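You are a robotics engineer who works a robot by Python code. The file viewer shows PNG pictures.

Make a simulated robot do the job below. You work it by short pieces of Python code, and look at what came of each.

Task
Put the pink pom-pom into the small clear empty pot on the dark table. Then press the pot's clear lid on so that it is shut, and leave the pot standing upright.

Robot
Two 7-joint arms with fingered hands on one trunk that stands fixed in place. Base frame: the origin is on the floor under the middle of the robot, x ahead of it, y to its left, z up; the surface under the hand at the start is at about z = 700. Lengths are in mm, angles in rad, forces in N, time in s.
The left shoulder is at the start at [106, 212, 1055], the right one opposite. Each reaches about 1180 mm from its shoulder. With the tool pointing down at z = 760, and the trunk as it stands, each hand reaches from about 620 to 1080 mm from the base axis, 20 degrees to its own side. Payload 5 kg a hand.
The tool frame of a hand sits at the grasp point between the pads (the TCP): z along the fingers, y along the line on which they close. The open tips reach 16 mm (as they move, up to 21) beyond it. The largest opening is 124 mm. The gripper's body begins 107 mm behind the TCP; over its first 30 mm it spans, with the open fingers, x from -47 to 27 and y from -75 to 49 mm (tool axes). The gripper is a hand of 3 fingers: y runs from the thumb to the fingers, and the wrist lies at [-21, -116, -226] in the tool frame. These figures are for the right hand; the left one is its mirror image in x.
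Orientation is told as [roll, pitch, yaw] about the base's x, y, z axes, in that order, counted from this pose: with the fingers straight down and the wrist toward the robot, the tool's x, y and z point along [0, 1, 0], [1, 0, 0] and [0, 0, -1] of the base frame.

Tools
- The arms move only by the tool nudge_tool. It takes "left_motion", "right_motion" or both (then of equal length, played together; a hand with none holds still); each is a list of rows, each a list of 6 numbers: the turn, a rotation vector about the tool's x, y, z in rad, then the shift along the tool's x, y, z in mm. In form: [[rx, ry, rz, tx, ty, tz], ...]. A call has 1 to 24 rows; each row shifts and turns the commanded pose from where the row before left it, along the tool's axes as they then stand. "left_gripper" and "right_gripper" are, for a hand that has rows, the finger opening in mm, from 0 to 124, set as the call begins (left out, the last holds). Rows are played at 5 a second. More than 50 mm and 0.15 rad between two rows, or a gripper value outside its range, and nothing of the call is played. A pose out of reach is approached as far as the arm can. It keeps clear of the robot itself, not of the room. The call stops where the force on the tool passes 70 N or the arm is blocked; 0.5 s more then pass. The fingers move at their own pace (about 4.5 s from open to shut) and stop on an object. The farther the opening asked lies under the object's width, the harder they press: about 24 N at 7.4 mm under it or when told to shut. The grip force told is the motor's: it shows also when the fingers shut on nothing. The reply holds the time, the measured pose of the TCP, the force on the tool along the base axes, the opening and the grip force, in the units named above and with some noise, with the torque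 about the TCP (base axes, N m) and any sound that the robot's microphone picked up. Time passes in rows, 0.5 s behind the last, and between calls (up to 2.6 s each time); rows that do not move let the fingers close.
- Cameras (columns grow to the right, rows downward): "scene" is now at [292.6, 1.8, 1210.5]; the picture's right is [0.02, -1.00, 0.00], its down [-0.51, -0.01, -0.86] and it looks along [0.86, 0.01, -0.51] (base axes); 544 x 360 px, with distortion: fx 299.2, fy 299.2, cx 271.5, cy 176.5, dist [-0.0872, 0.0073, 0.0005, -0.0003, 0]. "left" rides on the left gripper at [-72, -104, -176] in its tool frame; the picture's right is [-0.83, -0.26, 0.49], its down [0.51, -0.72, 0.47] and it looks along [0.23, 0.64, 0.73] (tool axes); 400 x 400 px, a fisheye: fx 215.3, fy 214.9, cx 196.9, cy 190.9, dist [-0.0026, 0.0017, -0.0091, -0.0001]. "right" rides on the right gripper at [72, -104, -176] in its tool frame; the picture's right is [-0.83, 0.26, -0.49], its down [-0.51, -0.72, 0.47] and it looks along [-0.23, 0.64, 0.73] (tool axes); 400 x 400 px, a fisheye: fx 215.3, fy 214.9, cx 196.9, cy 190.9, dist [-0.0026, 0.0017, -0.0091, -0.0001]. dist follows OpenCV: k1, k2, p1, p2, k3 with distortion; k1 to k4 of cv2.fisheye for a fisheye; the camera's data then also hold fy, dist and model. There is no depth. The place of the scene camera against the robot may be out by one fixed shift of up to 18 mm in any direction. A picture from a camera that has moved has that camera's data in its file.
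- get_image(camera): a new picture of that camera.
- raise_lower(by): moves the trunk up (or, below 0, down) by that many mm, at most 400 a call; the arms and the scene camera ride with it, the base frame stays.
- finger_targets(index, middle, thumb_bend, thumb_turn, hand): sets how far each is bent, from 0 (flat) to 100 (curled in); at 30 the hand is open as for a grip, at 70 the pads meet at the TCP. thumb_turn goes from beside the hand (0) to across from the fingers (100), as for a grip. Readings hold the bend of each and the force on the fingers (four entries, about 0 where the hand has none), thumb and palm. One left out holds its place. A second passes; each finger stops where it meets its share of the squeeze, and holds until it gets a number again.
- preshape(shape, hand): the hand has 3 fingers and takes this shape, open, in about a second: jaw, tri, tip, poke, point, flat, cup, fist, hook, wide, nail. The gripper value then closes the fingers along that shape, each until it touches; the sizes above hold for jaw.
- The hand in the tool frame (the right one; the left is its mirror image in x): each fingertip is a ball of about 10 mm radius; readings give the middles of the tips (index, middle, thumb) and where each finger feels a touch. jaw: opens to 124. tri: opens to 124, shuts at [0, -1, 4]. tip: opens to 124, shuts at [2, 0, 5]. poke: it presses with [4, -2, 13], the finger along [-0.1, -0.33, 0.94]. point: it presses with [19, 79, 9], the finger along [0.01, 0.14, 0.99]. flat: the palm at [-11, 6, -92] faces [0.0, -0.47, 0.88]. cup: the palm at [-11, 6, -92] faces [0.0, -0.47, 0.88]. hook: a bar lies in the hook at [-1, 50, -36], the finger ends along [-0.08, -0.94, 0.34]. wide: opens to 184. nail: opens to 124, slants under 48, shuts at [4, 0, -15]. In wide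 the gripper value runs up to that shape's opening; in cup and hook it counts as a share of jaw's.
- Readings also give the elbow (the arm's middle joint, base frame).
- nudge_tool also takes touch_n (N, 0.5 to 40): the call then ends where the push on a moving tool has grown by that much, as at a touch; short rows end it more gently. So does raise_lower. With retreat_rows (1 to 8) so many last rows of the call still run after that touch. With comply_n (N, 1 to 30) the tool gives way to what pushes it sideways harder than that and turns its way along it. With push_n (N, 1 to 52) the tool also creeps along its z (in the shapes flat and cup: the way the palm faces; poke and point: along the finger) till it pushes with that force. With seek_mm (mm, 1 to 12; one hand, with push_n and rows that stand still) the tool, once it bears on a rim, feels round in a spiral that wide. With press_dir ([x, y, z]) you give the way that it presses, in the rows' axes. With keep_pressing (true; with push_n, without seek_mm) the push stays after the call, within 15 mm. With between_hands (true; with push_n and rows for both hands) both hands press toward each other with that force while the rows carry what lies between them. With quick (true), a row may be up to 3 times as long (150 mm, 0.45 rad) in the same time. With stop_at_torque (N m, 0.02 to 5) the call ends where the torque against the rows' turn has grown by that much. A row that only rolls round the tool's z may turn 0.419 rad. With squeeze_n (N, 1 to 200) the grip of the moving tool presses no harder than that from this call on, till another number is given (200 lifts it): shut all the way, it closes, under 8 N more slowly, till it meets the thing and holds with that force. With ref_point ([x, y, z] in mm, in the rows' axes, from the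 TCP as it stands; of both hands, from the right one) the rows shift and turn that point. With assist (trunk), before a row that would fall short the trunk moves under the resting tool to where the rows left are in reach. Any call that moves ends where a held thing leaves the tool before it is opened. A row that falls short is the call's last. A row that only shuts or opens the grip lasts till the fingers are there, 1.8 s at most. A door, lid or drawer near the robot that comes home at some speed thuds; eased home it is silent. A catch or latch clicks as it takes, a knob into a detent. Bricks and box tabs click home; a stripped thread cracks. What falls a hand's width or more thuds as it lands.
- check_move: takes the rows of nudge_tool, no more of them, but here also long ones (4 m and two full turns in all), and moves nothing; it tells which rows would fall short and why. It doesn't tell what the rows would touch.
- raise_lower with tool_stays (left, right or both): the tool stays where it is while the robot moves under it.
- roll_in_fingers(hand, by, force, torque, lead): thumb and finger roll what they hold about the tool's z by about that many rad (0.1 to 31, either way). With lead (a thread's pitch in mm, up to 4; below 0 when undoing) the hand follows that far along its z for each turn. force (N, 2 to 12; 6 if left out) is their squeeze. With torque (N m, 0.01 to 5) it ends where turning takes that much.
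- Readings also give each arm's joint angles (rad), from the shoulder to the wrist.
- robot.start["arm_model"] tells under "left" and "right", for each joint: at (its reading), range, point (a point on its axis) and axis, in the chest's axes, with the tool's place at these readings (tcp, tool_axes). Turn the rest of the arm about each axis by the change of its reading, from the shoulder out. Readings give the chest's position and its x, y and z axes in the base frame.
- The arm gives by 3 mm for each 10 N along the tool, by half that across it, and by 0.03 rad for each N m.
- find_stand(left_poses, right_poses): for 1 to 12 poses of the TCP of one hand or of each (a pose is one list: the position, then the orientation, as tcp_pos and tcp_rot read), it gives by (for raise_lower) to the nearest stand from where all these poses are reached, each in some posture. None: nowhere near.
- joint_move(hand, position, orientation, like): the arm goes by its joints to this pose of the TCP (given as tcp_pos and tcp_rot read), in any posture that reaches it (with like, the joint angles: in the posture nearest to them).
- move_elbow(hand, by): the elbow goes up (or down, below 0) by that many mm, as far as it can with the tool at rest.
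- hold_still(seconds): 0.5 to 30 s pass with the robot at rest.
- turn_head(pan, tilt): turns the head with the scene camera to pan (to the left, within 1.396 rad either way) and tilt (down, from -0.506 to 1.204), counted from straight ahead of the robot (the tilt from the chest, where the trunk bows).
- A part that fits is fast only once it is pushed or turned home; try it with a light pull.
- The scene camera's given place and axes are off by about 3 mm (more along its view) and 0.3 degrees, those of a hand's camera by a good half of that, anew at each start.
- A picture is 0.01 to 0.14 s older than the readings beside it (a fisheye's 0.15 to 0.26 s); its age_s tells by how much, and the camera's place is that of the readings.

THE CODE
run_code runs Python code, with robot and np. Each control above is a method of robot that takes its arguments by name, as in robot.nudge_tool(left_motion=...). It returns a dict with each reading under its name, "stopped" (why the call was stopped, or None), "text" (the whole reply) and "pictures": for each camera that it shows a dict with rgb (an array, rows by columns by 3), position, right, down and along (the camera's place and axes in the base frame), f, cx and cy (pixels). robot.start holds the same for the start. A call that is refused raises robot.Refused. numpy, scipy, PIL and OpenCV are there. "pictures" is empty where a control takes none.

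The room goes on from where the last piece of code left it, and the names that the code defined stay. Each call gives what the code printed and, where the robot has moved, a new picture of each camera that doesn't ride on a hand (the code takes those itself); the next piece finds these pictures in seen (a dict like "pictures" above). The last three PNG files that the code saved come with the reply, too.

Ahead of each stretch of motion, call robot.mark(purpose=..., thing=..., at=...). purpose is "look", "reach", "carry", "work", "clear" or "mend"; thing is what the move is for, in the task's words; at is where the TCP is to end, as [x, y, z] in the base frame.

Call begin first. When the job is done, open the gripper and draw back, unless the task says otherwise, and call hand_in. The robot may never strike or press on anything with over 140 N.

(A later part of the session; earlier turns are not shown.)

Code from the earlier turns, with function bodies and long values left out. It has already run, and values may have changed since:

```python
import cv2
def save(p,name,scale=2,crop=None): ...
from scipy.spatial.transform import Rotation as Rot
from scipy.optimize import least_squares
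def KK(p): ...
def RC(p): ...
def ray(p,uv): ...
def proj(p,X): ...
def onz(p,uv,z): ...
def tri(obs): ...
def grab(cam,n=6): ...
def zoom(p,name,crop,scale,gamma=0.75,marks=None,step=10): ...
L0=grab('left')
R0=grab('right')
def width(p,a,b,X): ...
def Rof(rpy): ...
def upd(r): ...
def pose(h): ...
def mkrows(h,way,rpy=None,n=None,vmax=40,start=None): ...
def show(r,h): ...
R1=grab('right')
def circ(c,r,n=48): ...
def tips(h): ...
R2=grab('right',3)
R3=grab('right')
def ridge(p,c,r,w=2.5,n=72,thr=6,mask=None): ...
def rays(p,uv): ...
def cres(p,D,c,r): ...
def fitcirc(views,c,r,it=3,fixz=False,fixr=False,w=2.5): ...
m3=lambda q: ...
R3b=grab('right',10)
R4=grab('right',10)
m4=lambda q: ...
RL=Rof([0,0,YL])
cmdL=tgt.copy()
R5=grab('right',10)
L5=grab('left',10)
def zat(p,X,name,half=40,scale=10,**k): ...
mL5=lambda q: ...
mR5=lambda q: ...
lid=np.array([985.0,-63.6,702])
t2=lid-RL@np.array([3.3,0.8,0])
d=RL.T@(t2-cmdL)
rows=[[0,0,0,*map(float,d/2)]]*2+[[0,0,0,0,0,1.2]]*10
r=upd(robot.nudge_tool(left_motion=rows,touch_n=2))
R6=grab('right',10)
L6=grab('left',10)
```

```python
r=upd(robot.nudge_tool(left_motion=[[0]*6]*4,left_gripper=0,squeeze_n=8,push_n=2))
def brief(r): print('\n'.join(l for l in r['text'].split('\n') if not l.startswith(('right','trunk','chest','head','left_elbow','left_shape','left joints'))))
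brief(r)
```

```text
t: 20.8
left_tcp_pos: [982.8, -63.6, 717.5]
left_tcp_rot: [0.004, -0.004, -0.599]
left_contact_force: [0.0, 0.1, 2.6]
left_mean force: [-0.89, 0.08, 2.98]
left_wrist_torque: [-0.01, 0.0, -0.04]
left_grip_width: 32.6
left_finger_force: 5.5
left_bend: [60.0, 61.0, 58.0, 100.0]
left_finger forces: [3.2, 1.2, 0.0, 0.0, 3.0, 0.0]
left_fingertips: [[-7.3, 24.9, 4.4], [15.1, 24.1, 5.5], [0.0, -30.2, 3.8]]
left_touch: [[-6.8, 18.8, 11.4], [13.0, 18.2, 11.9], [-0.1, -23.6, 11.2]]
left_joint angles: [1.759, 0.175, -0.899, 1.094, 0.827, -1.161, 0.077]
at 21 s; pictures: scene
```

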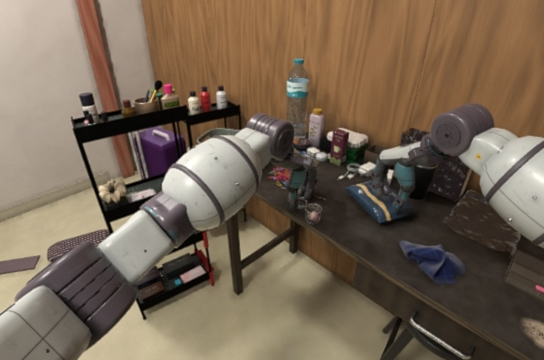

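```python
R7=grab('right',10); L7=grab('left',10)
print(L7['position'])
zat(L7,lid,'l.png',55,9,marks=[(tips('left'),'red')])
zat(R7,lid,'r.png',45,11,marks=[(tips('left'),'red')])
```

```text
[854.2 -65.4 892.7]
at 21 s; pictures: l.png, r.png
```

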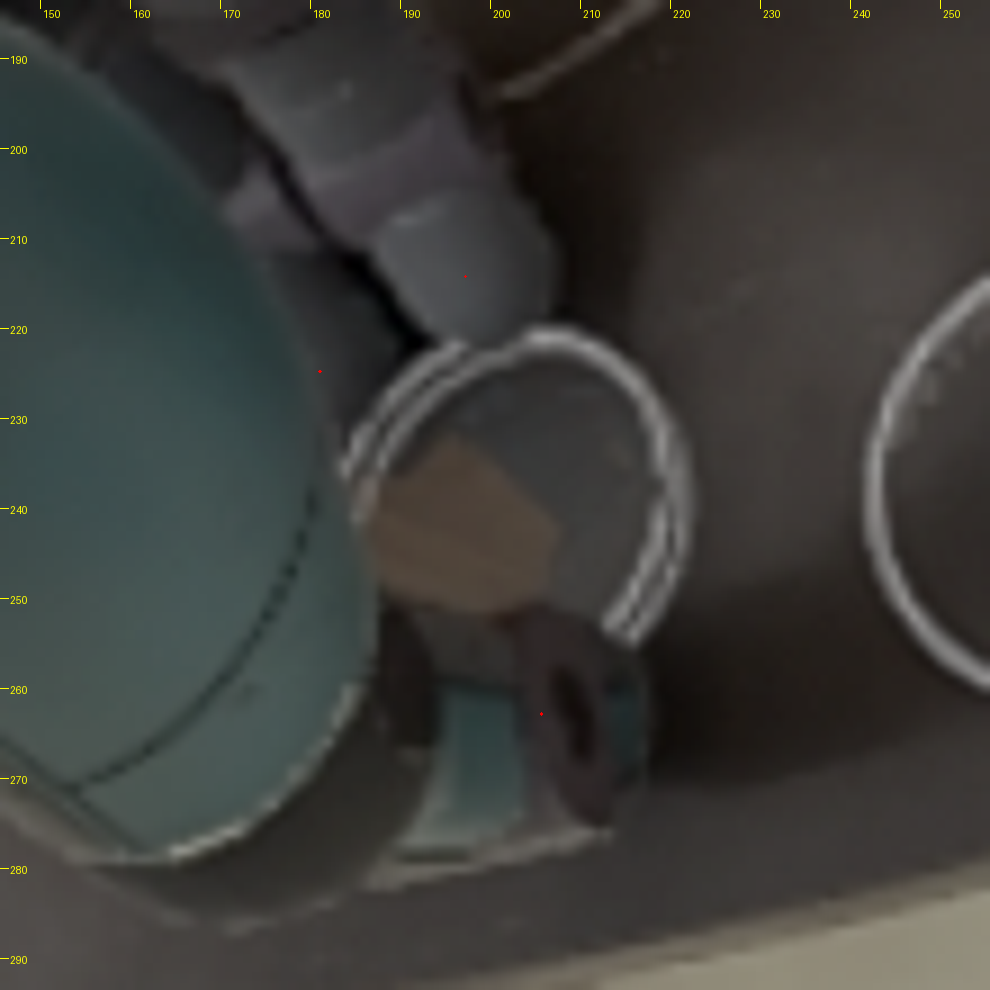

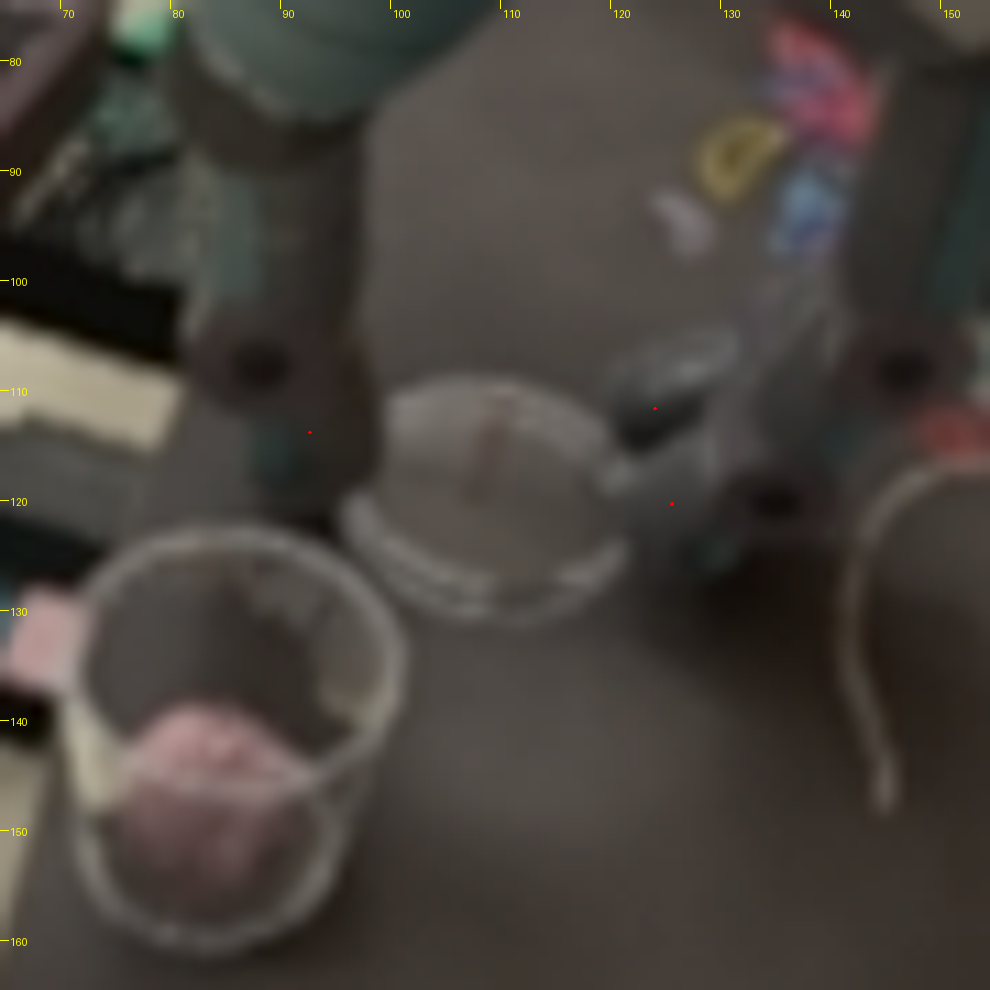

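```python
robot.mark(purpose='carry',thing="pot's clear lid",at=[911,-96,750])
r=upd(robot.nudge_tool(left_motion=[[0,0,0,0,0,-2],[0,0,0,0,0,-4],[0,0,0,0,0,-4]])); brief(r)
L8a=grab('left',6)
```

```text
t: 21.8
left_tcp_pos: [982.4, -64.5, 725.1]
left_tcp_rot: [0.004, -0.004, -0.599]
left_contact_force: [0.4, 0.1, 0.1]
left_wrist_torque: [0.04, 0.03, -0.02]
left_grip_width: 23.6
left_finger_force: 0.0
left_bend: [66.0, 64.0, 61.0, 100.0]
left_finger forces: [0.0, 0.1, 0.0, 0.0, 0.0, 0.1]
left_fingertips: [[-7.4, 16.7, 4.0], [14.9, 19.2, 3.8], [-0.5, -20.5, 2.9]]
left_joint angles: [1.768, 0.176, -0.895, 1.101, 0.829, -1.173, 0.08]
stopped in row 3 (left hand): the held thing left the tool; the commanded pose is now the measured one
at 22 s; pictures: scene
```

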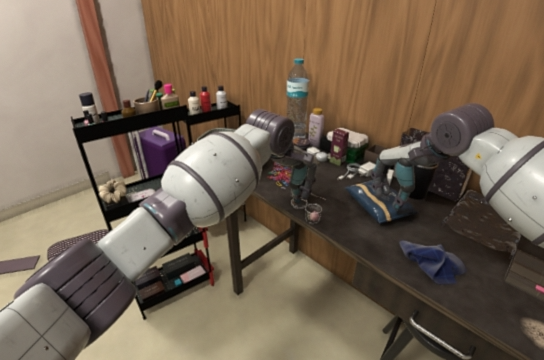

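```python
R8=grab('right',10); L8=grab('left',10)
print(L8['position'])
zoom(L8a,'la.png',(165,195,245,285),10)
zoom(L8,'l.png',(165,195,245,285),10)
zat(R8,lid,'r.png',45,11,marks=[(tips('left'),'red')])
```

```text
[853.2 -64.2 901. ]
at 22 s; pictures: la.png, l.png, r.png
```

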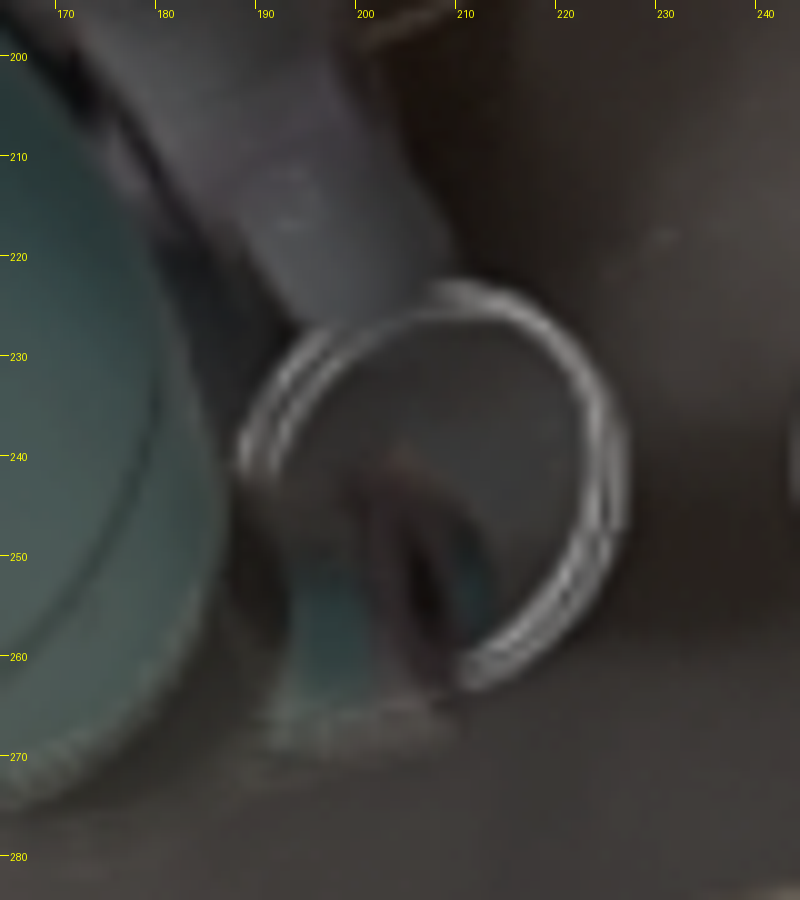

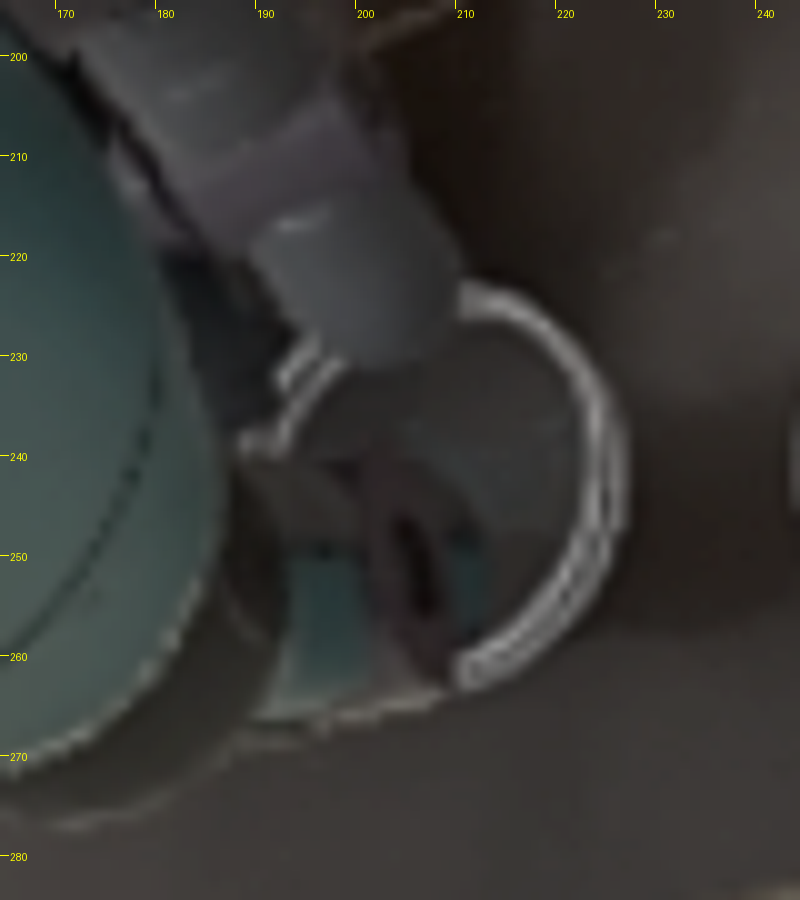

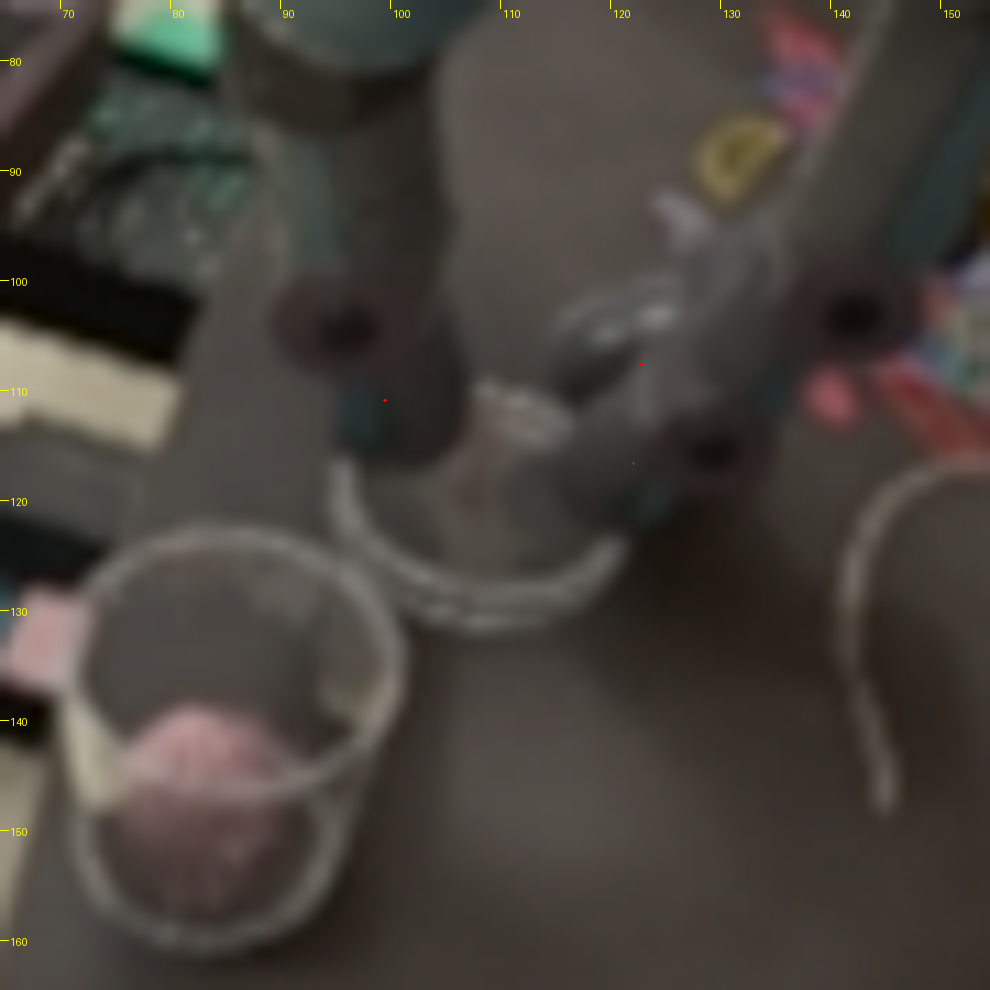

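```python
def pixrays(p,U):
    a=np.array(U,float).reshape(-1,1,2)
    n=(cv2.fisheye.undistortPoints(a,KK(p),np.array(p['dist'],float)) if p['model']=='fisheye' else cv2.undistortPoints(a,KK(p),np.array(p['dist'],float))).reshape(-1,2)
    d=np.c_[n,np.ones(len(n))]@RC(p).T; return d/np.linalg.norm(d,axis=1)[:,None]
from scipy.spatial import cKDTree
def dcurve(p,U,pts3):
    uv=proj(p,pts3); _,i=cKDTree(uv).query(U)
    t=np.roll(uv,-1,0)-np.roll(uv,1,0); nr=np.c_[t[:,1],-t[:,0]]; nr/=np.linalg.norm(nr,axis=1)[:,None]
    return ((U-uv[i])*nr[i]).sum(1)
def fit2(p,c,mask=None,h=4.5,r=22.2,sig=0.8,fixh=False):
    g=p['rgb'].astype(float).mean(2)
    u0,v0=proj(p,c)[0].astype(int); U=np.array([(u,v) for u in range(u0-30,u0+31) for v in range(v0-30,v0+31) if mask is None or mask((u,v))],float)
    U=U[np.abs(dcurve(p,U,circ([c[0],c[1],c[2]+h/2],r,360)))<4]; I=g[U[:,1].astype(int),U[:,0].astype(int)]
    def f(x):
        d1=dcurve(p,U,circ([x[0],x[1],c[2]],x[3],360)); d2=dcurve(p,U,circ([x[0],x[1],c[2]+x[2]],x[4],360))
        g1=np.exp(-d1**2/2/x[5]**2); g2=np.exp(-d2**2/2/x[5]**2)
        A=np.c_[g1,g2,g1*g2,np.tanh(d2),np.ones(len(U)),U-U.mean(0)]; k=np.linalg.lstsq(A,I,rcond=None)[0]; f.k=k
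        return np.r_[A@k-I,1000*fixh*(x[2]-h)]
    s=least_squares(f,[c[0],c[1],h,r,r,sig],diff_step=None,x_scale=1); return s.x.round(2),f.k[:3].round(),round(float(np.sqrt(np.mean(s.fun**2))),1)
print('L6',fit2(L6,[985,-64,700.5],lambda q:q[0]>186 and q[1]<256 and not(q[0]<197 and q[1]>240)))
print('L5',fit2(L5,[986,-64,700.5],mL5))
print('R2',fit2(R2,[985,-64,700.5],lambda q:q[1]<112))
print('R1',fit2(R1,[985,-64,700.5],lambda q:q[1]<143))
print('R3',fit2(R3b,[986,-63,700.5]))
print('R5',fit2(R5,[985,-63,700.5]))
print('L8',fit2(L8,[983,-65,700.5],lambda q:q[0]>212 or (q[1]>231 and q[1]<238 and q[0]>192),fixh=True))
print('R8',fit2(R8,[983,-64,700.5],lambda q:q[1]>123 and q[0]>100,fixh=True))
for p in (L5,L6,L7,L8): print(p['position'],fitcirc([(p,None)],[911.5,-93.5,734],20.5,fixr=True))
```

```text
L6 (array([984.91, -63.19,   3.62,  22.41,  22.47,   1.58]), array([ 26., -57.,  93.]), 12.1)
L5 (array([987.05, -64.2 ,  -3.11,  22.77,  22.66,   1.26]), array([-30.,  40.,  59.]), 9.3)
R2 (array([ 9.8511e+02, -6.4630e+01,  5.0300e+00,  2.1680e+01,  2.1810e+01,
        9.0000e-01]), array([ 27.,  40., -28.]), 4.9)
R1 (array([ 9.8295e+02, -6.5430e+01,  4.9400e+00,  2.1580e+01,  2.1720e+01,
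        8.4000e-01]), array([ 27.,  39., -24.]), 5.3)
R3 (array([ 9.8483e+02, -6.2350e+01,  4.8200e+00,  2.1600e+01,  2.1850e+01,
        9.3000e-01]), array([ 33.,  47., -29.]), 6.4)
R5 (array([ 9.8371e+02, -6.3820e+01,  5.2100e+00,  2.1830e+01,  2.1760e+01,
        8.3000e-01]), array([ 24.,  34., -20.]), 5.9)
L8 (array([997.25, -71.64,   4.5 ,  38.65,  22.1 ,   5.39]), array([-274., -148., -807.]), 22.0)
R8 (array([ 9.8087e+02, -6.3200e+01,  4.5000e+00,  2.1600e+01,  2.1220e+01,
        8.4000e-01]), array([ 34.,  42., -32.]), 4.6)
[854.9 -64.2 933. ] (array([911.50373887, -94.05602432, 733.76150721,  20.5       ]), [(72, 0.16)])
[853.1 -65.3 891.8] (array([909.72457753, -92.94322139, 734.96452131,  20.5       ]), [(72, 0.15)])
[854.2 -65.4 892.7] (array([911.22517582, -92.97413031, 735.28861504,  20.5       ]), [(72, 0.13)])
[853.2 -64.2 901. ] (array([910.12202515, -91.64480076, 734.19507955,  20.5       ]), [(71, 0.14)])
at 22 s; pictures: none, as the robot has not moved
```

```python
def circfit(X):
    A=np.c_[2*X[:,:2],np.ones(len(X))]; k=np.linalg.lstsq(A,(X[:,:2]**2).sum(1),rcond=None)[0]; return k[:2],np.sqrt(k[2]+k[0]**2+k[1]**2)
# left camera in its tool frame, from the start readings
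Rs=Rof(robot.start['left_tcp_rot']); 
camT=dict(L0); camT['position']=Rs.T@(L0['position']-np.array(robot.start['left_tcp_pos']))
for k in('right','down','along'): camT[k]=Rs.T@L0[k]
print(camT['position'])
def T(p): q=dict(camT); q['rgb']=p['rgb']; return q
P8=[(189,238),(192,232.5),(196,228),(210,223.5),(218,227),(223,236),(223.7,244),(221.5,252),(217,258),(211,261.5)]
P6=[(184,234),(189,226),(195,221.3),(204,219.3),(213,222.5),(218,230),(218.9,240),(216.5,248),(211,255),(200,259.5)]
P7=[(184,235),(189,227),(195,222.3),(206,220.7),(213,223.5),(218,230),(219,240),(217,248),(213.8,252.5)]
print('6',circfit(np.array([onz(camT,q,11.0) for q in P6])))
print('7',circfit(np.array([onz(camT,q,11.6) for q in P7])))
print('8',circfit(np.array([onz(camT,q,20.8) for q in P8])))
print('touch',circfit(np.array([[-6.8, 18.8, 11.4], [13.0, 18.2, 11.9], [-0.1, -23.6, 11.2]])),circfit(np.array([[-7.3, 24.9, 4.4], [15.1, 24.1, 5.5], [0.0, -30.2, 3.8]])))
```

```text
[ -70.17082994 -104.87004759 -175.629917  ]
6 (array([ 4.27543368, -1.27592343]), np.float64(22.332007301247383))
7 (array([ 4.80697476, -1.9765204 ]), np.float64(22.284848242820015))
8 (array([ 4.16132452, -3.1963113 ]), np.float64(22.577084996048704))
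touch (array([ 2.49513465, -1.46055655]), np.float64(22.29102240804009)) (array([ 2.96164116, -1.77404754]), np.float64(28.57981965527365))
at 22 s; pictures: none, as the robot has not moved
```

```python
camT['position']=np.array([-72,-104.3,-176.])
robot.mark(purpose='mend',thing="pot's clear lid",at=[980,-64,714])
r=upd(robot.nudge_tool(left_motion=[[0,0,0,-0.15,-0.3,0]]*6+[[0,0,0,0,0,4],[0,0,0,0,0,4]],left_gripper=54)); brief(r)
r=upd(robot.nudge_tool(left_motion=[[0]*6]*5,push_n=6)); brief(r)
L9=grab('left',6); R9=grab('right',6)
print(L9['position'],fitcirc([(L9,None)],[910.5,-93,734.5],20.5,fixr=True))
zoom(L9,'l.png',(165,195,245,285),10); zat(R9,lid,'r.png',45,11)
```

```text
t: 25.4
left_tcp_pos: [980.4, -63.7, 718.7]
left_tcp_rot: [0.004, -0.003, -0.599]
left_contact_force: [-0.1, 1.1, 0.4]
left_wrist_torque: [-0.01, -0.01, 0.0]
left_grip_width: 50.6
left_finger_force: 0.2
left_bend: [53.0, 53.0, 56.0, 100.0]
left_finger forces: [0.0, 0.0, 0.0, 0.0, 0.1, 0.1]
left_fingertips: [[-8.0, 36.1, 5.1], [15.6, 36.6, 5.1], [0.0, -37.0, 3.9]]
left_joint angles: [1.758, 0.178, -0.897, 1.103, 0.824, -1.168, 0.079]
t: 26.6
left_tcp_pos: [981.2, -64.5, 716.8]
left_tcp_rot: [0.002, -0.004, -0.599]
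left_contact_force: [0.2, 0.4, 5.1]
left_mean force: [0.2, 0.54, 4.1]
left_wrist_torque: [-0.04, 0.03, -0.01]
left_grip_width: 53.0
left_finger_force: 0.0
left_bend: [53.0, 53.0, 52.0, 100.0]
left_finger forces: [2.3, 0.2, 0.1, 0.1, 2.3, 0.0]
left_fingertips: [[-8.0, 36.1, 5.1], [15.6, 36.6, 5.1], [0.0, -37.9, 2.9]]
left_touch: [[-12.9, 37.5, 15.6], -, [-4.6, -43.6, 15.8]]
left_joint angles: [1.754, 0.176, -0.895, 1.101, 0.824, -1.162, 0.077]
[852.1 -64.2 892. ] (array([911.02432592, -92.59998571, 735.22305771,  20.5       ]), [(72, 0.17)])
at 27 s; pictures: scene, l.png, r.png
```

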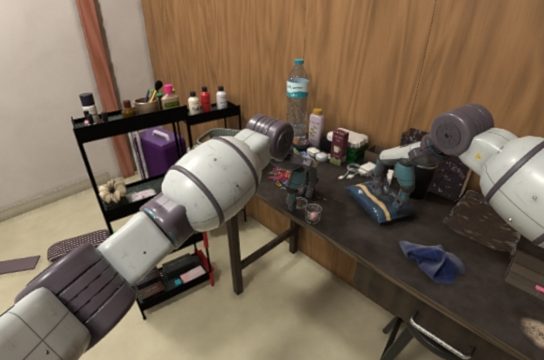

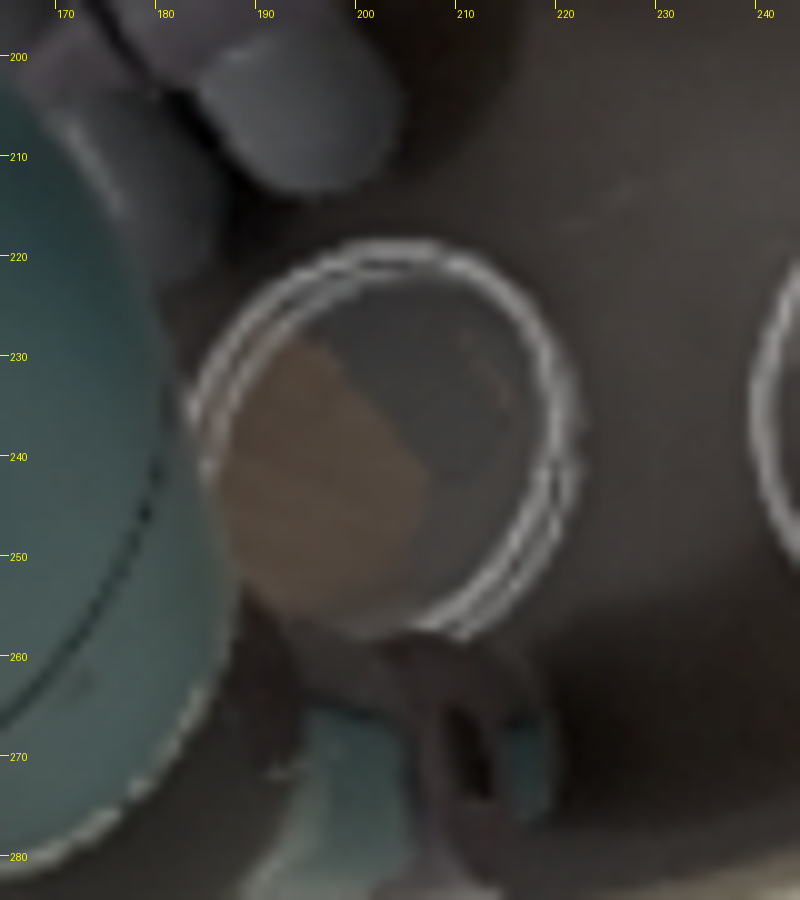

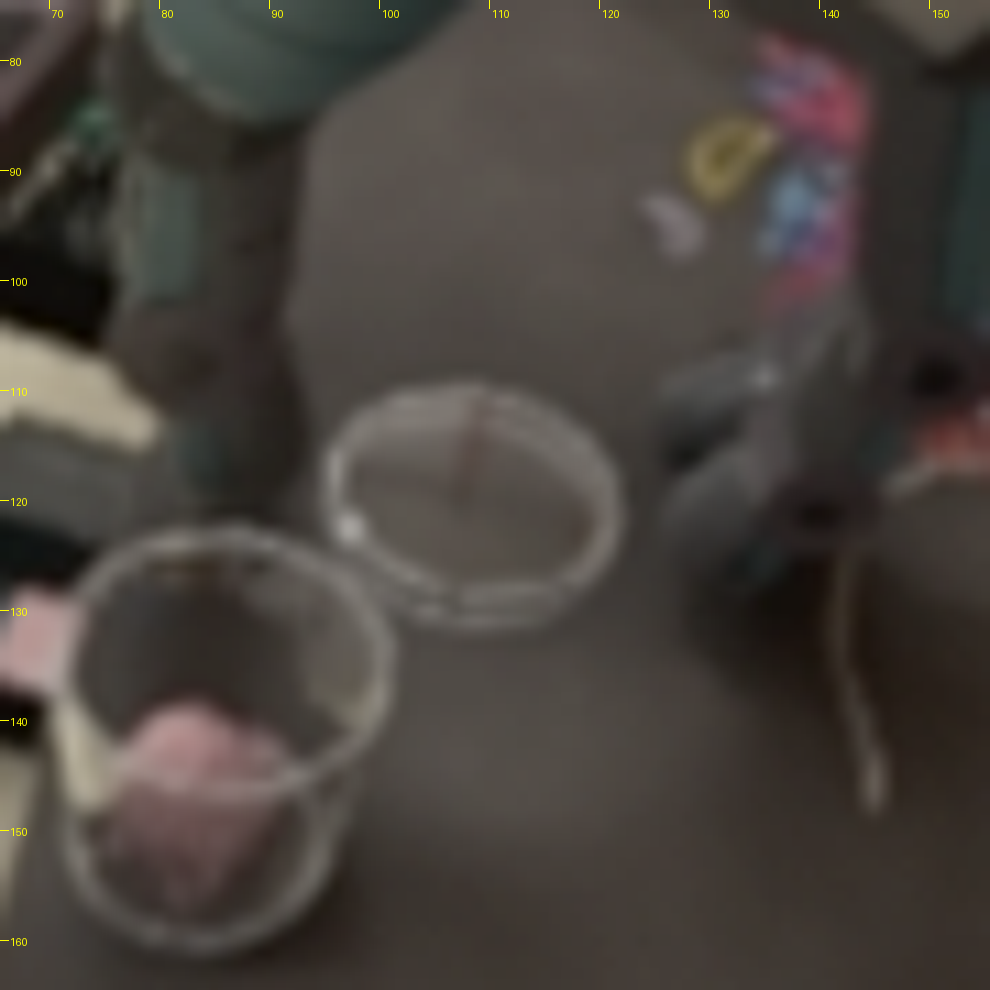

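```python
robot.mark(purpose='mend',thing="pot's clear lid",at=[984,-60,735])
r=upd(robot.nudge_tool(left_motion=[[0,0,0,1,0,-9],[0,0,0,5,0,-9]]))
r=upd(robot.preshape(shape='nail',hand='left')); brief(r)
r=upd(robot.nudge_tool(left_motion=[[0]*6],left_gripper=54)); brief(r)
```

```text
t: 28.4
left_tcp_pos: [983.6, -58.1, 730.5]
left_tcp_rot: [0.004, -0.004, -0.599]
left_contact_force: [-0.3, -0.4, 0.2]
left_wrist_torque: [0.01, -0.04, 0.0]
left_grip_width: 111.6
left_finger_force: 0.0
left_bend: [31.0, 90.0, 34.0, 98.0]
left_finger forces: [0.0, 0.0, 0.0, 0.0, 0.0, 0.0]
left_fingertips: [[-0.5, 70.6, 3.2], [13.7, -3.0, -52.4], [0.4, -70.7, 2.6]]
left_joint angles: [1.77, 0.18, -0.887, 1.101, 0.833, -1.18, 0.07]
t: 30.1
left_tcp_pos: [983.7, -58.1, 730.4]
left_tcp_rot: [0.004, -0.004, -0.599]
left_contact_force: [0.6, -0.1, -0.4]
left_mean force: [-0.07, 0.03, -0.11]
left_wrist_torque: [-0.03, 0.0, -0.02]
left_grip_width: 54.6
left_finger_force: 0.0
left_bend: [59.0, 93.0, 43.0, 100.0]
left_finger forces: [0.1, 0.1, 0.0, 0.1, 0.0, 0.0]
left_fingertips: [[-2.0, 36.5, -9.8], [13.2, -4.5, -57.4], [-0.8, -37.3, -10.6]]
left_joint angles: [1.77, 0.18, -0.887, 1.101, 0.833, -1.18, 0.07]
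at 30 s; pictures: scene
```

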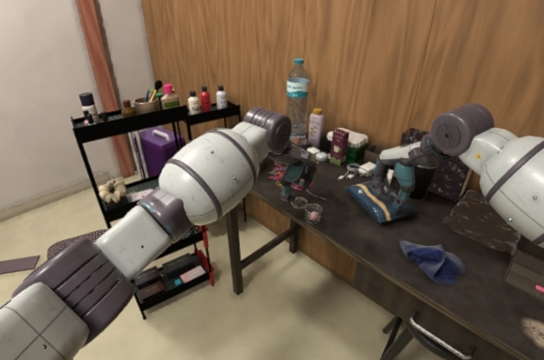

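```python
L10=grab('left',6); R10=grab('right',6)
zoom(L10,'l.png',(130,150,270,300),6.5,marks=[(tips('left'),'red')]); zoom(R10,'r.png',(50,40,180,165),8,gamma=0.6,marks=[(tips('left'),'red')])
```

```text
at 30 s; pictures: l.png, r.png
```

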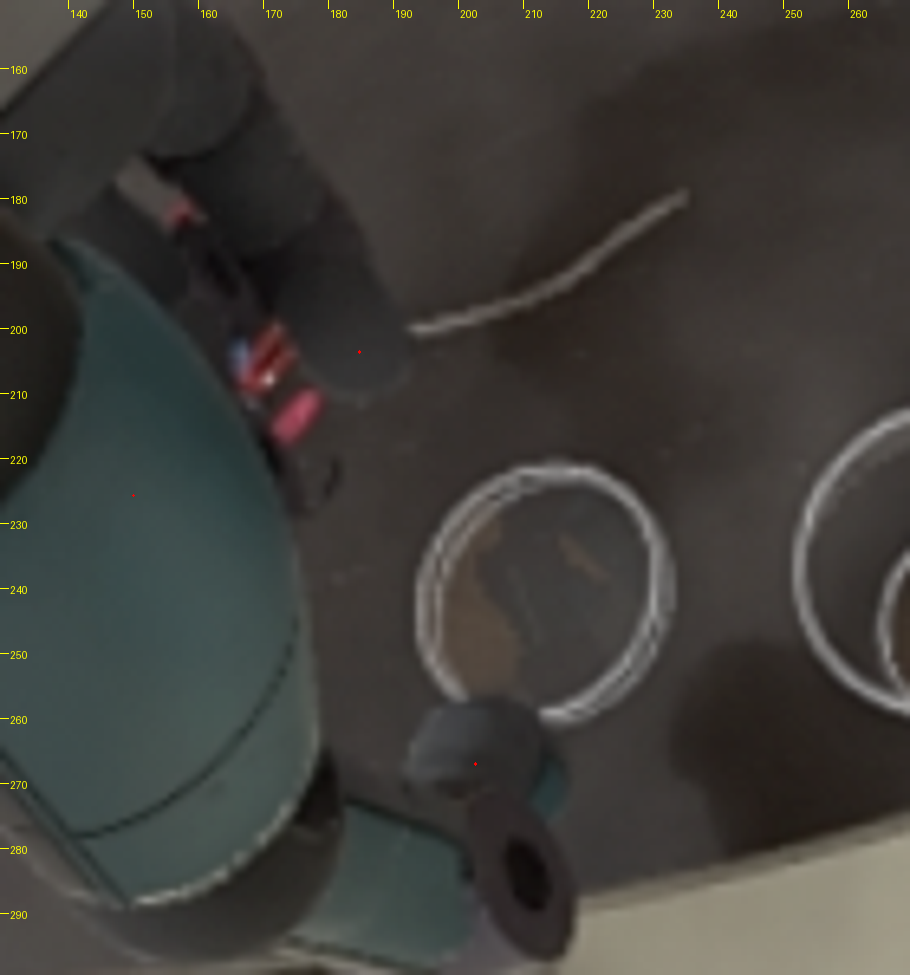

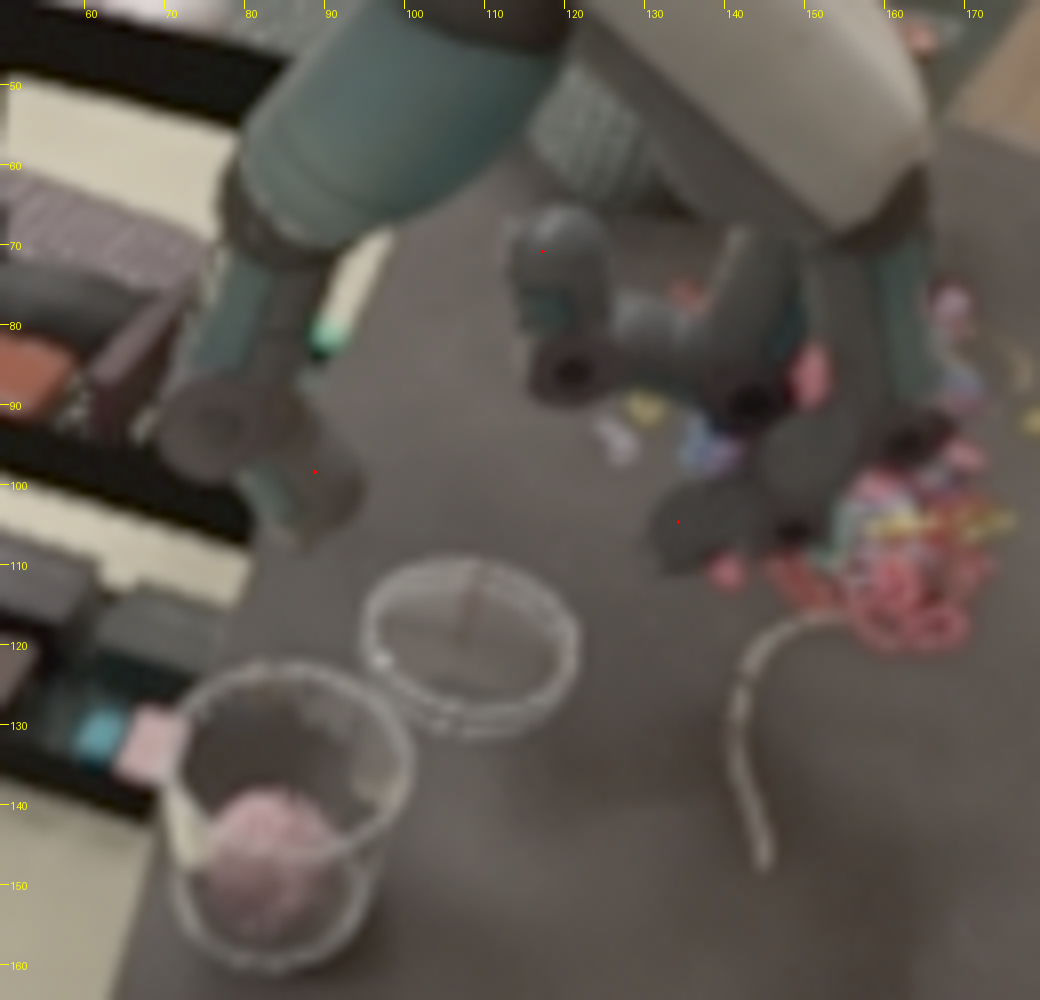

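```python
def fit2r(p,c,mask=None,h=-5,r=22.1,sig=0.7,free=()):
    """two rings of known size; c = bottom ring's middle; returns the fit"""
    g=p['rgb'].astype(float).mean(2); c=np.array(c,float)
    def rings(x):
        Rm=Rot.from_rotvec([x[4],x[5],0]).as_matrix()
        return [circ([0,0,z],x[3],360)@Rm.T+x[:3] for z in (0,h)]
    x0=np.r_[c,r,0,0]; W=np.array([0,0,0 if 'z' in free else 1e3,0 if 'r' in free else 1e3]+[0 if 'tilt' in free else 1e5]*2)
    x=x0.copy()
    for sg in (1.6,1.1,sig):
        u0,v0=proj(p,x[:3])[0].astype(int); U=np.array([(u,v) for u in range(u0-32,u0+33) for v in range(v0-32,v0+33) if mask is None or mask((u,v))],float)
        a,b=rings(x); U=U[np.abs(dcurve(p,U,(a+b)/2))<3+1.5*sg]; I=g[U[:,1].astype(int),U[:,0].astype(int)]
        def f(x):
            a,b=rings(x); d1=dcurve(p,U,a); d2=dcurve(p,U,b)
            g1=0.75*np.exp(-d1**2/2/sg**2); g2=np.exp(-d2**2/2/sg**2)
            A=np.c_[g1+g2-0.8*g1*g2,np.tanh(d2),np.ones(len(U)),U-U.mean(0)]; k=np.linalg.lstsq(A,I,rcond=None)[0]; f.k=k
            return np.r_[A@k-I,W*(x-x0)]
        s=least_squares(f,x,x_scale=[1,1,1,1,.05,.05]); x=s.x
    return x.round(3),round(f.k[0]),round(float(np.sqrt(np.mean(s.fun**2))),1),rings(x)
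m10=lambda q: q[1]<254 or q[0]>216
o=fit2r(T(L10),[-3,-1,29.9],m10,free=('r',)); print(o[:3])
print(fit2r(T(L9),[2.5,-1,15.7],lambda q:q[0]>184 and q[1]<255 and not(q[0]<197 and q[1]>240),free=('r',))[:3])
print(fit2r(T(L7),[2.5,-1,16.3],lambda q:q[0]>184 and q[1]<250 and not(q[0]<197 and q[1]>240) and not(195<q[0]<206 and q[1]<226),free=('r',))[:3])
print('pot',fitcirc([(L10,None)],[910.5,-93,734.5],20.5,fixr=True),L10['position'])
zoom(T(L10),'l.png',(185,212,241,268),16,marks=[(o[3][0][::6],'red'),(o[3][1][::6],'lime')])
```

```text
(array([-4.733, -0.987, 29.9  , 21.915,  0.   , -0.   ]), 66, 8.4)
(array([ 1.598, -0.877, 15.7  , 21.912,  0.   , -0.   ]), 66, 8.4)
(array([ 2.364, -1.327, 16.3  , 21.848, -0.   , -0.   ]), 66, 9.0)
pot (array([911.45725459, -93.14787241, 736.27285039,  20.5       ]), [(72, 0.14)]) [856.2 -59.7 907. ]
at 30 s; pictures: l.png
```

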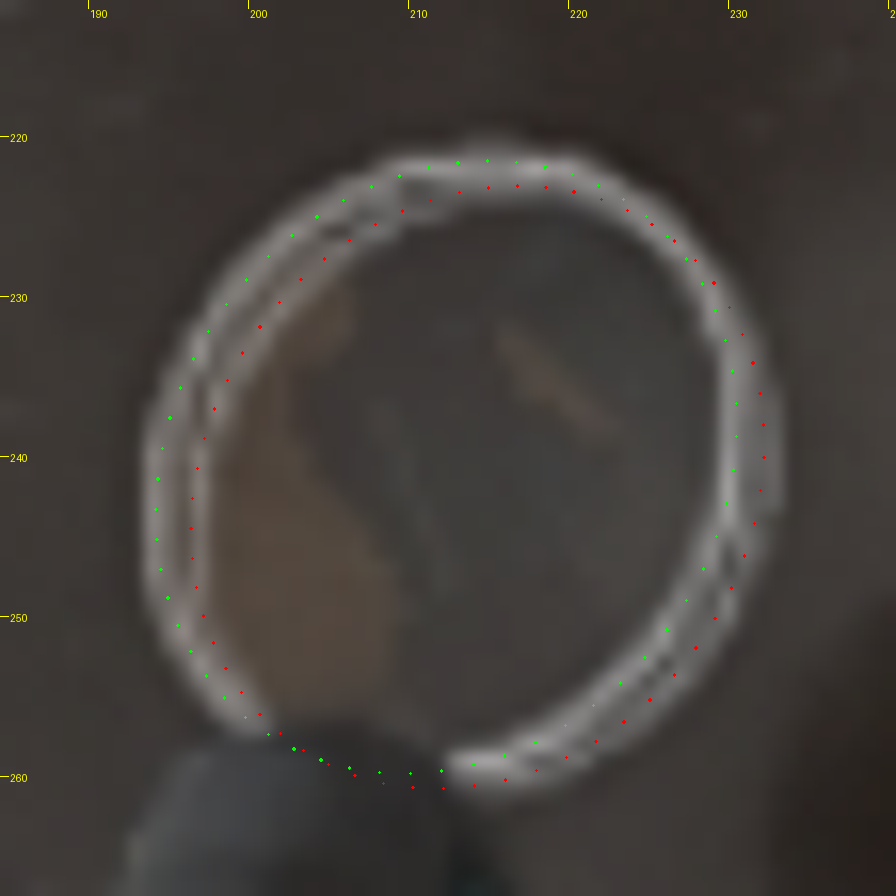

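```python
robot.mark(purpose='reach',thing="pot's clear lid",at=[981.5,-60,703])
r=upd(robot.nudge_tool(left_motion=[[0,0,0,-1.5,-0.4,8],[0,0,0,-1.3,-0.3,10],[0,0,0,0,0,6]])); brief(r)
r=upd(robot.nudge_tool(left_motion=[[0]*6]*4,push_n=3)); brief(r)
L11=grab('left',6); R11=grab('right',6)
print(L11['position'],fitcirc([(L11,None)],[910.5,-93,734.5],20.5,fixr=True))
zoom(L11,'l.png',(155,185,245,285),10); zat(R11,lid,'r.png',45,11,gamma=0.6)
```

```text
t: 31.1
left_tcp_pos: [981.0, -60.3, 707.6]
left_tcp_rot: [0.004, -0.004, -0.599]
left_contact_force: [-0.3, -0.7, 0.9]
left_wrist_torque: [-0.02, -0.01, -0.01]
left_grip_width: 53.6
left_finger_force: 0.1
left_bend: [59.0, 93.0, 43.0, 100.0]
left_finger forces: [0.0, 0.0, 0.0, 0.1, 0.0, 0.0]
left_fingertips: [[-2.0, 36.5, -9.8], [13.2, -4.5, -57.4], [-1.7, -37.2, -12.7]]
left_joint angles: [1.744, 0.178, -0.89, 1.096, 0.819, -1.154, 0.066]
t: 32.4
left_tcp_pos: [981.3, -61.1, 702.6]
left_tcp_rot: [0.004, -0.004, -0.599]
left_contact_force: [0.5, -0.8, -0.7]
left_mean force: [0.25, 0.03, 0.1]
left_wrist_torque: [-0.01, 0.0, 0.0]
left_grip_width: 53.6
left_finger_force: 0.0
left_bend: [59.0, 93.0, 43.0, 100.0]
left_finger forces: [0.0, 0.1, 0.0, 0.1, 0.0, 0.0]
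left_fingertips: [[-2.0, 36.5, -9.8], [13.2, -4.5, -57.4], [-1.7, -37.2, -12.7]]
left_joint angles: [1.738, 0.176, -0.89, 1.091, 0.815, -1.147, 0.065]
[853.3 -61.  877.7] (array([910.97275472, -92.79952346, 734.68224161,  20.5       ]), [(72, 0.14)])
at 32 s; pictures: scene, l.png, r.png
```

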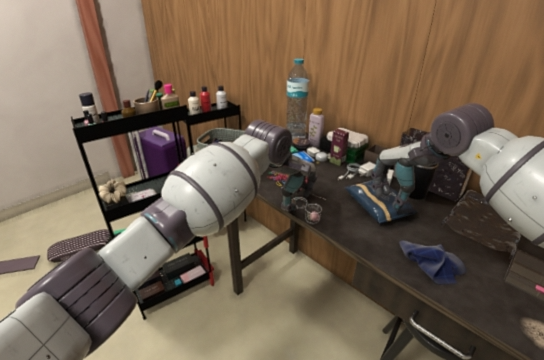

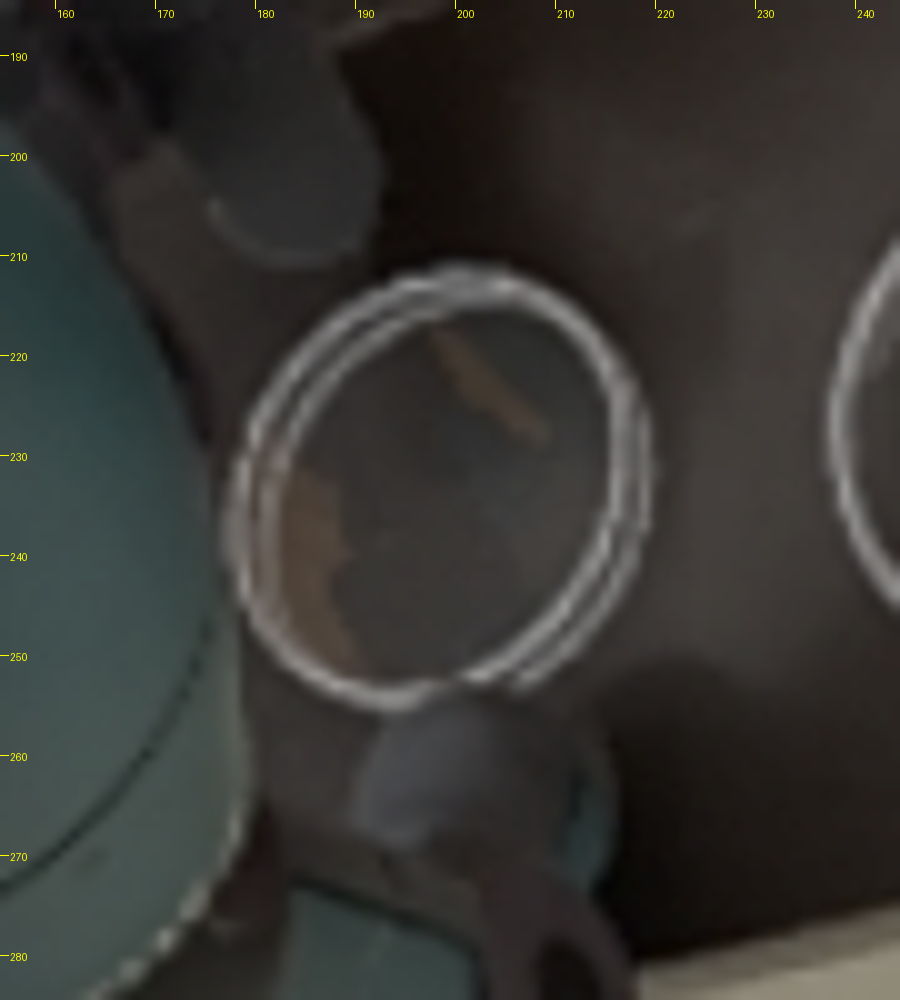

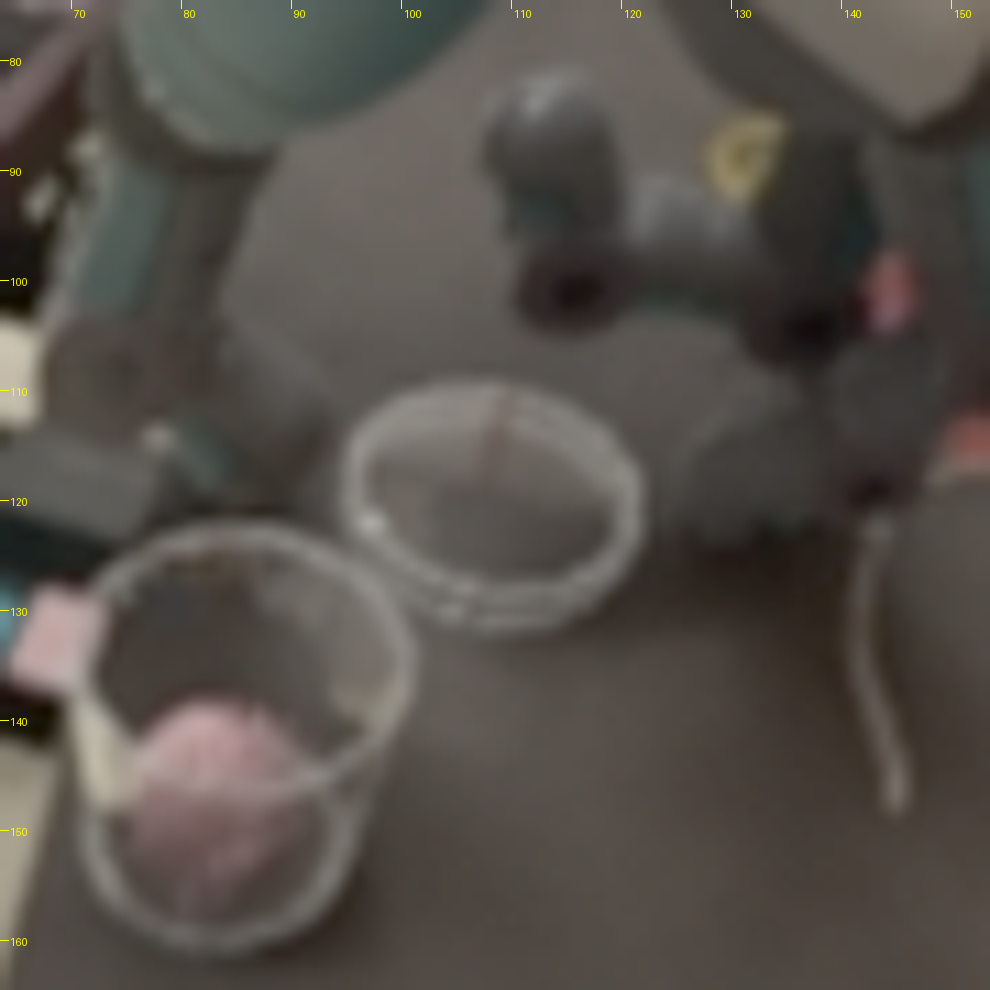

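```python
print(fit2r(T(L11),[-1.6,-0.5,1.9],lambda q:not(196<q[0]<208 and q[1]>250),free=('r',))[:3])
r=upd(robot.nudge_tool(left_motion=[[0]*6],left_gripper=47)); brief(r)
r=upd(robot.nudge_tool(left_motion=[[0]*6]*7,push_n=3)); brief(r)
L12=grab('left',6); R12=grab('right',6)
print(L12['position'],fitcirc([(L12,None)],[910.5,-93,734.5],20.5,fixr=True))
zoom(L12,'l.png',(155,185,245,285),10); zat(R12,lid,'r.png',45,11,gamma=0.6)
```

```text
(array([-1.934, -0.115,  1.9  , 21.86 , -0.   , -0.   ]), 70, 9.1)
t: 33.7
left_tcp_pos: [981.3, -61.1, 702.6]
left_tcp_rot: [0.004, -0.004, -0.599]
left_contact_force: [-0.5, -0.2, -0.4]
left_mean force: [-0.09, 0.02, -0.09]
left_wrist_torque: [0.01, -0.02, -0.03]
left_grip_width: 46.0
left_finger_force: 0.1
left_bend: [66.0, 94.0, 45.0, 100.0]
left_finger forces: [0.0, 0.1, 0.0, 0.0, 0.0, 0.0]
left_fingertips: [[-3.0, 32.0, -14.2], [12.3, -4.1, -58.7], [-3.3, -32.4, -15.2]]
left_joint angles: [1.738, 0.176, -0.89, 1.091, 0.815, -1.147, 0.065]
t: 35.3
left_tcp_pos: [981.2, -61.3, 696.2]
left_tcp_rot: [0.003, -0.005, -0.6]
left_contact_force: [0.9, 0.0, 2.1]
left_mean force: [0.06, 0.17, 0.36]
left_wrist_torque: [-0.05, -0.04, 0.04]
left_grip_width: 47.5
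left_finger_force: 0.1
left_bend: [65.0, 93.0, 45.0, 100.0]
left_finger forces: [2.5, 0.0, 0.0, 0.0, 0.0, 0.1]
left_fingertips: [[-3.4, 33.3, -15.9], [13.2, -4.6, -57.7], [-3.2, -34.0, -16.5]]
left_touch: [[-8.8, 29.2, -4.3], -, -]
left_joint angles: [1.731, 0.175, -0.89, 1.086, 0.812, -1.136, 0.061]
[854.4 -61.2 871.1] (array([912.11798195, -93.11952233, 734.77965928,  20.5       ]), [(72, 0.15)])
at 35 s; pictures: scene, l.png, r.png
```

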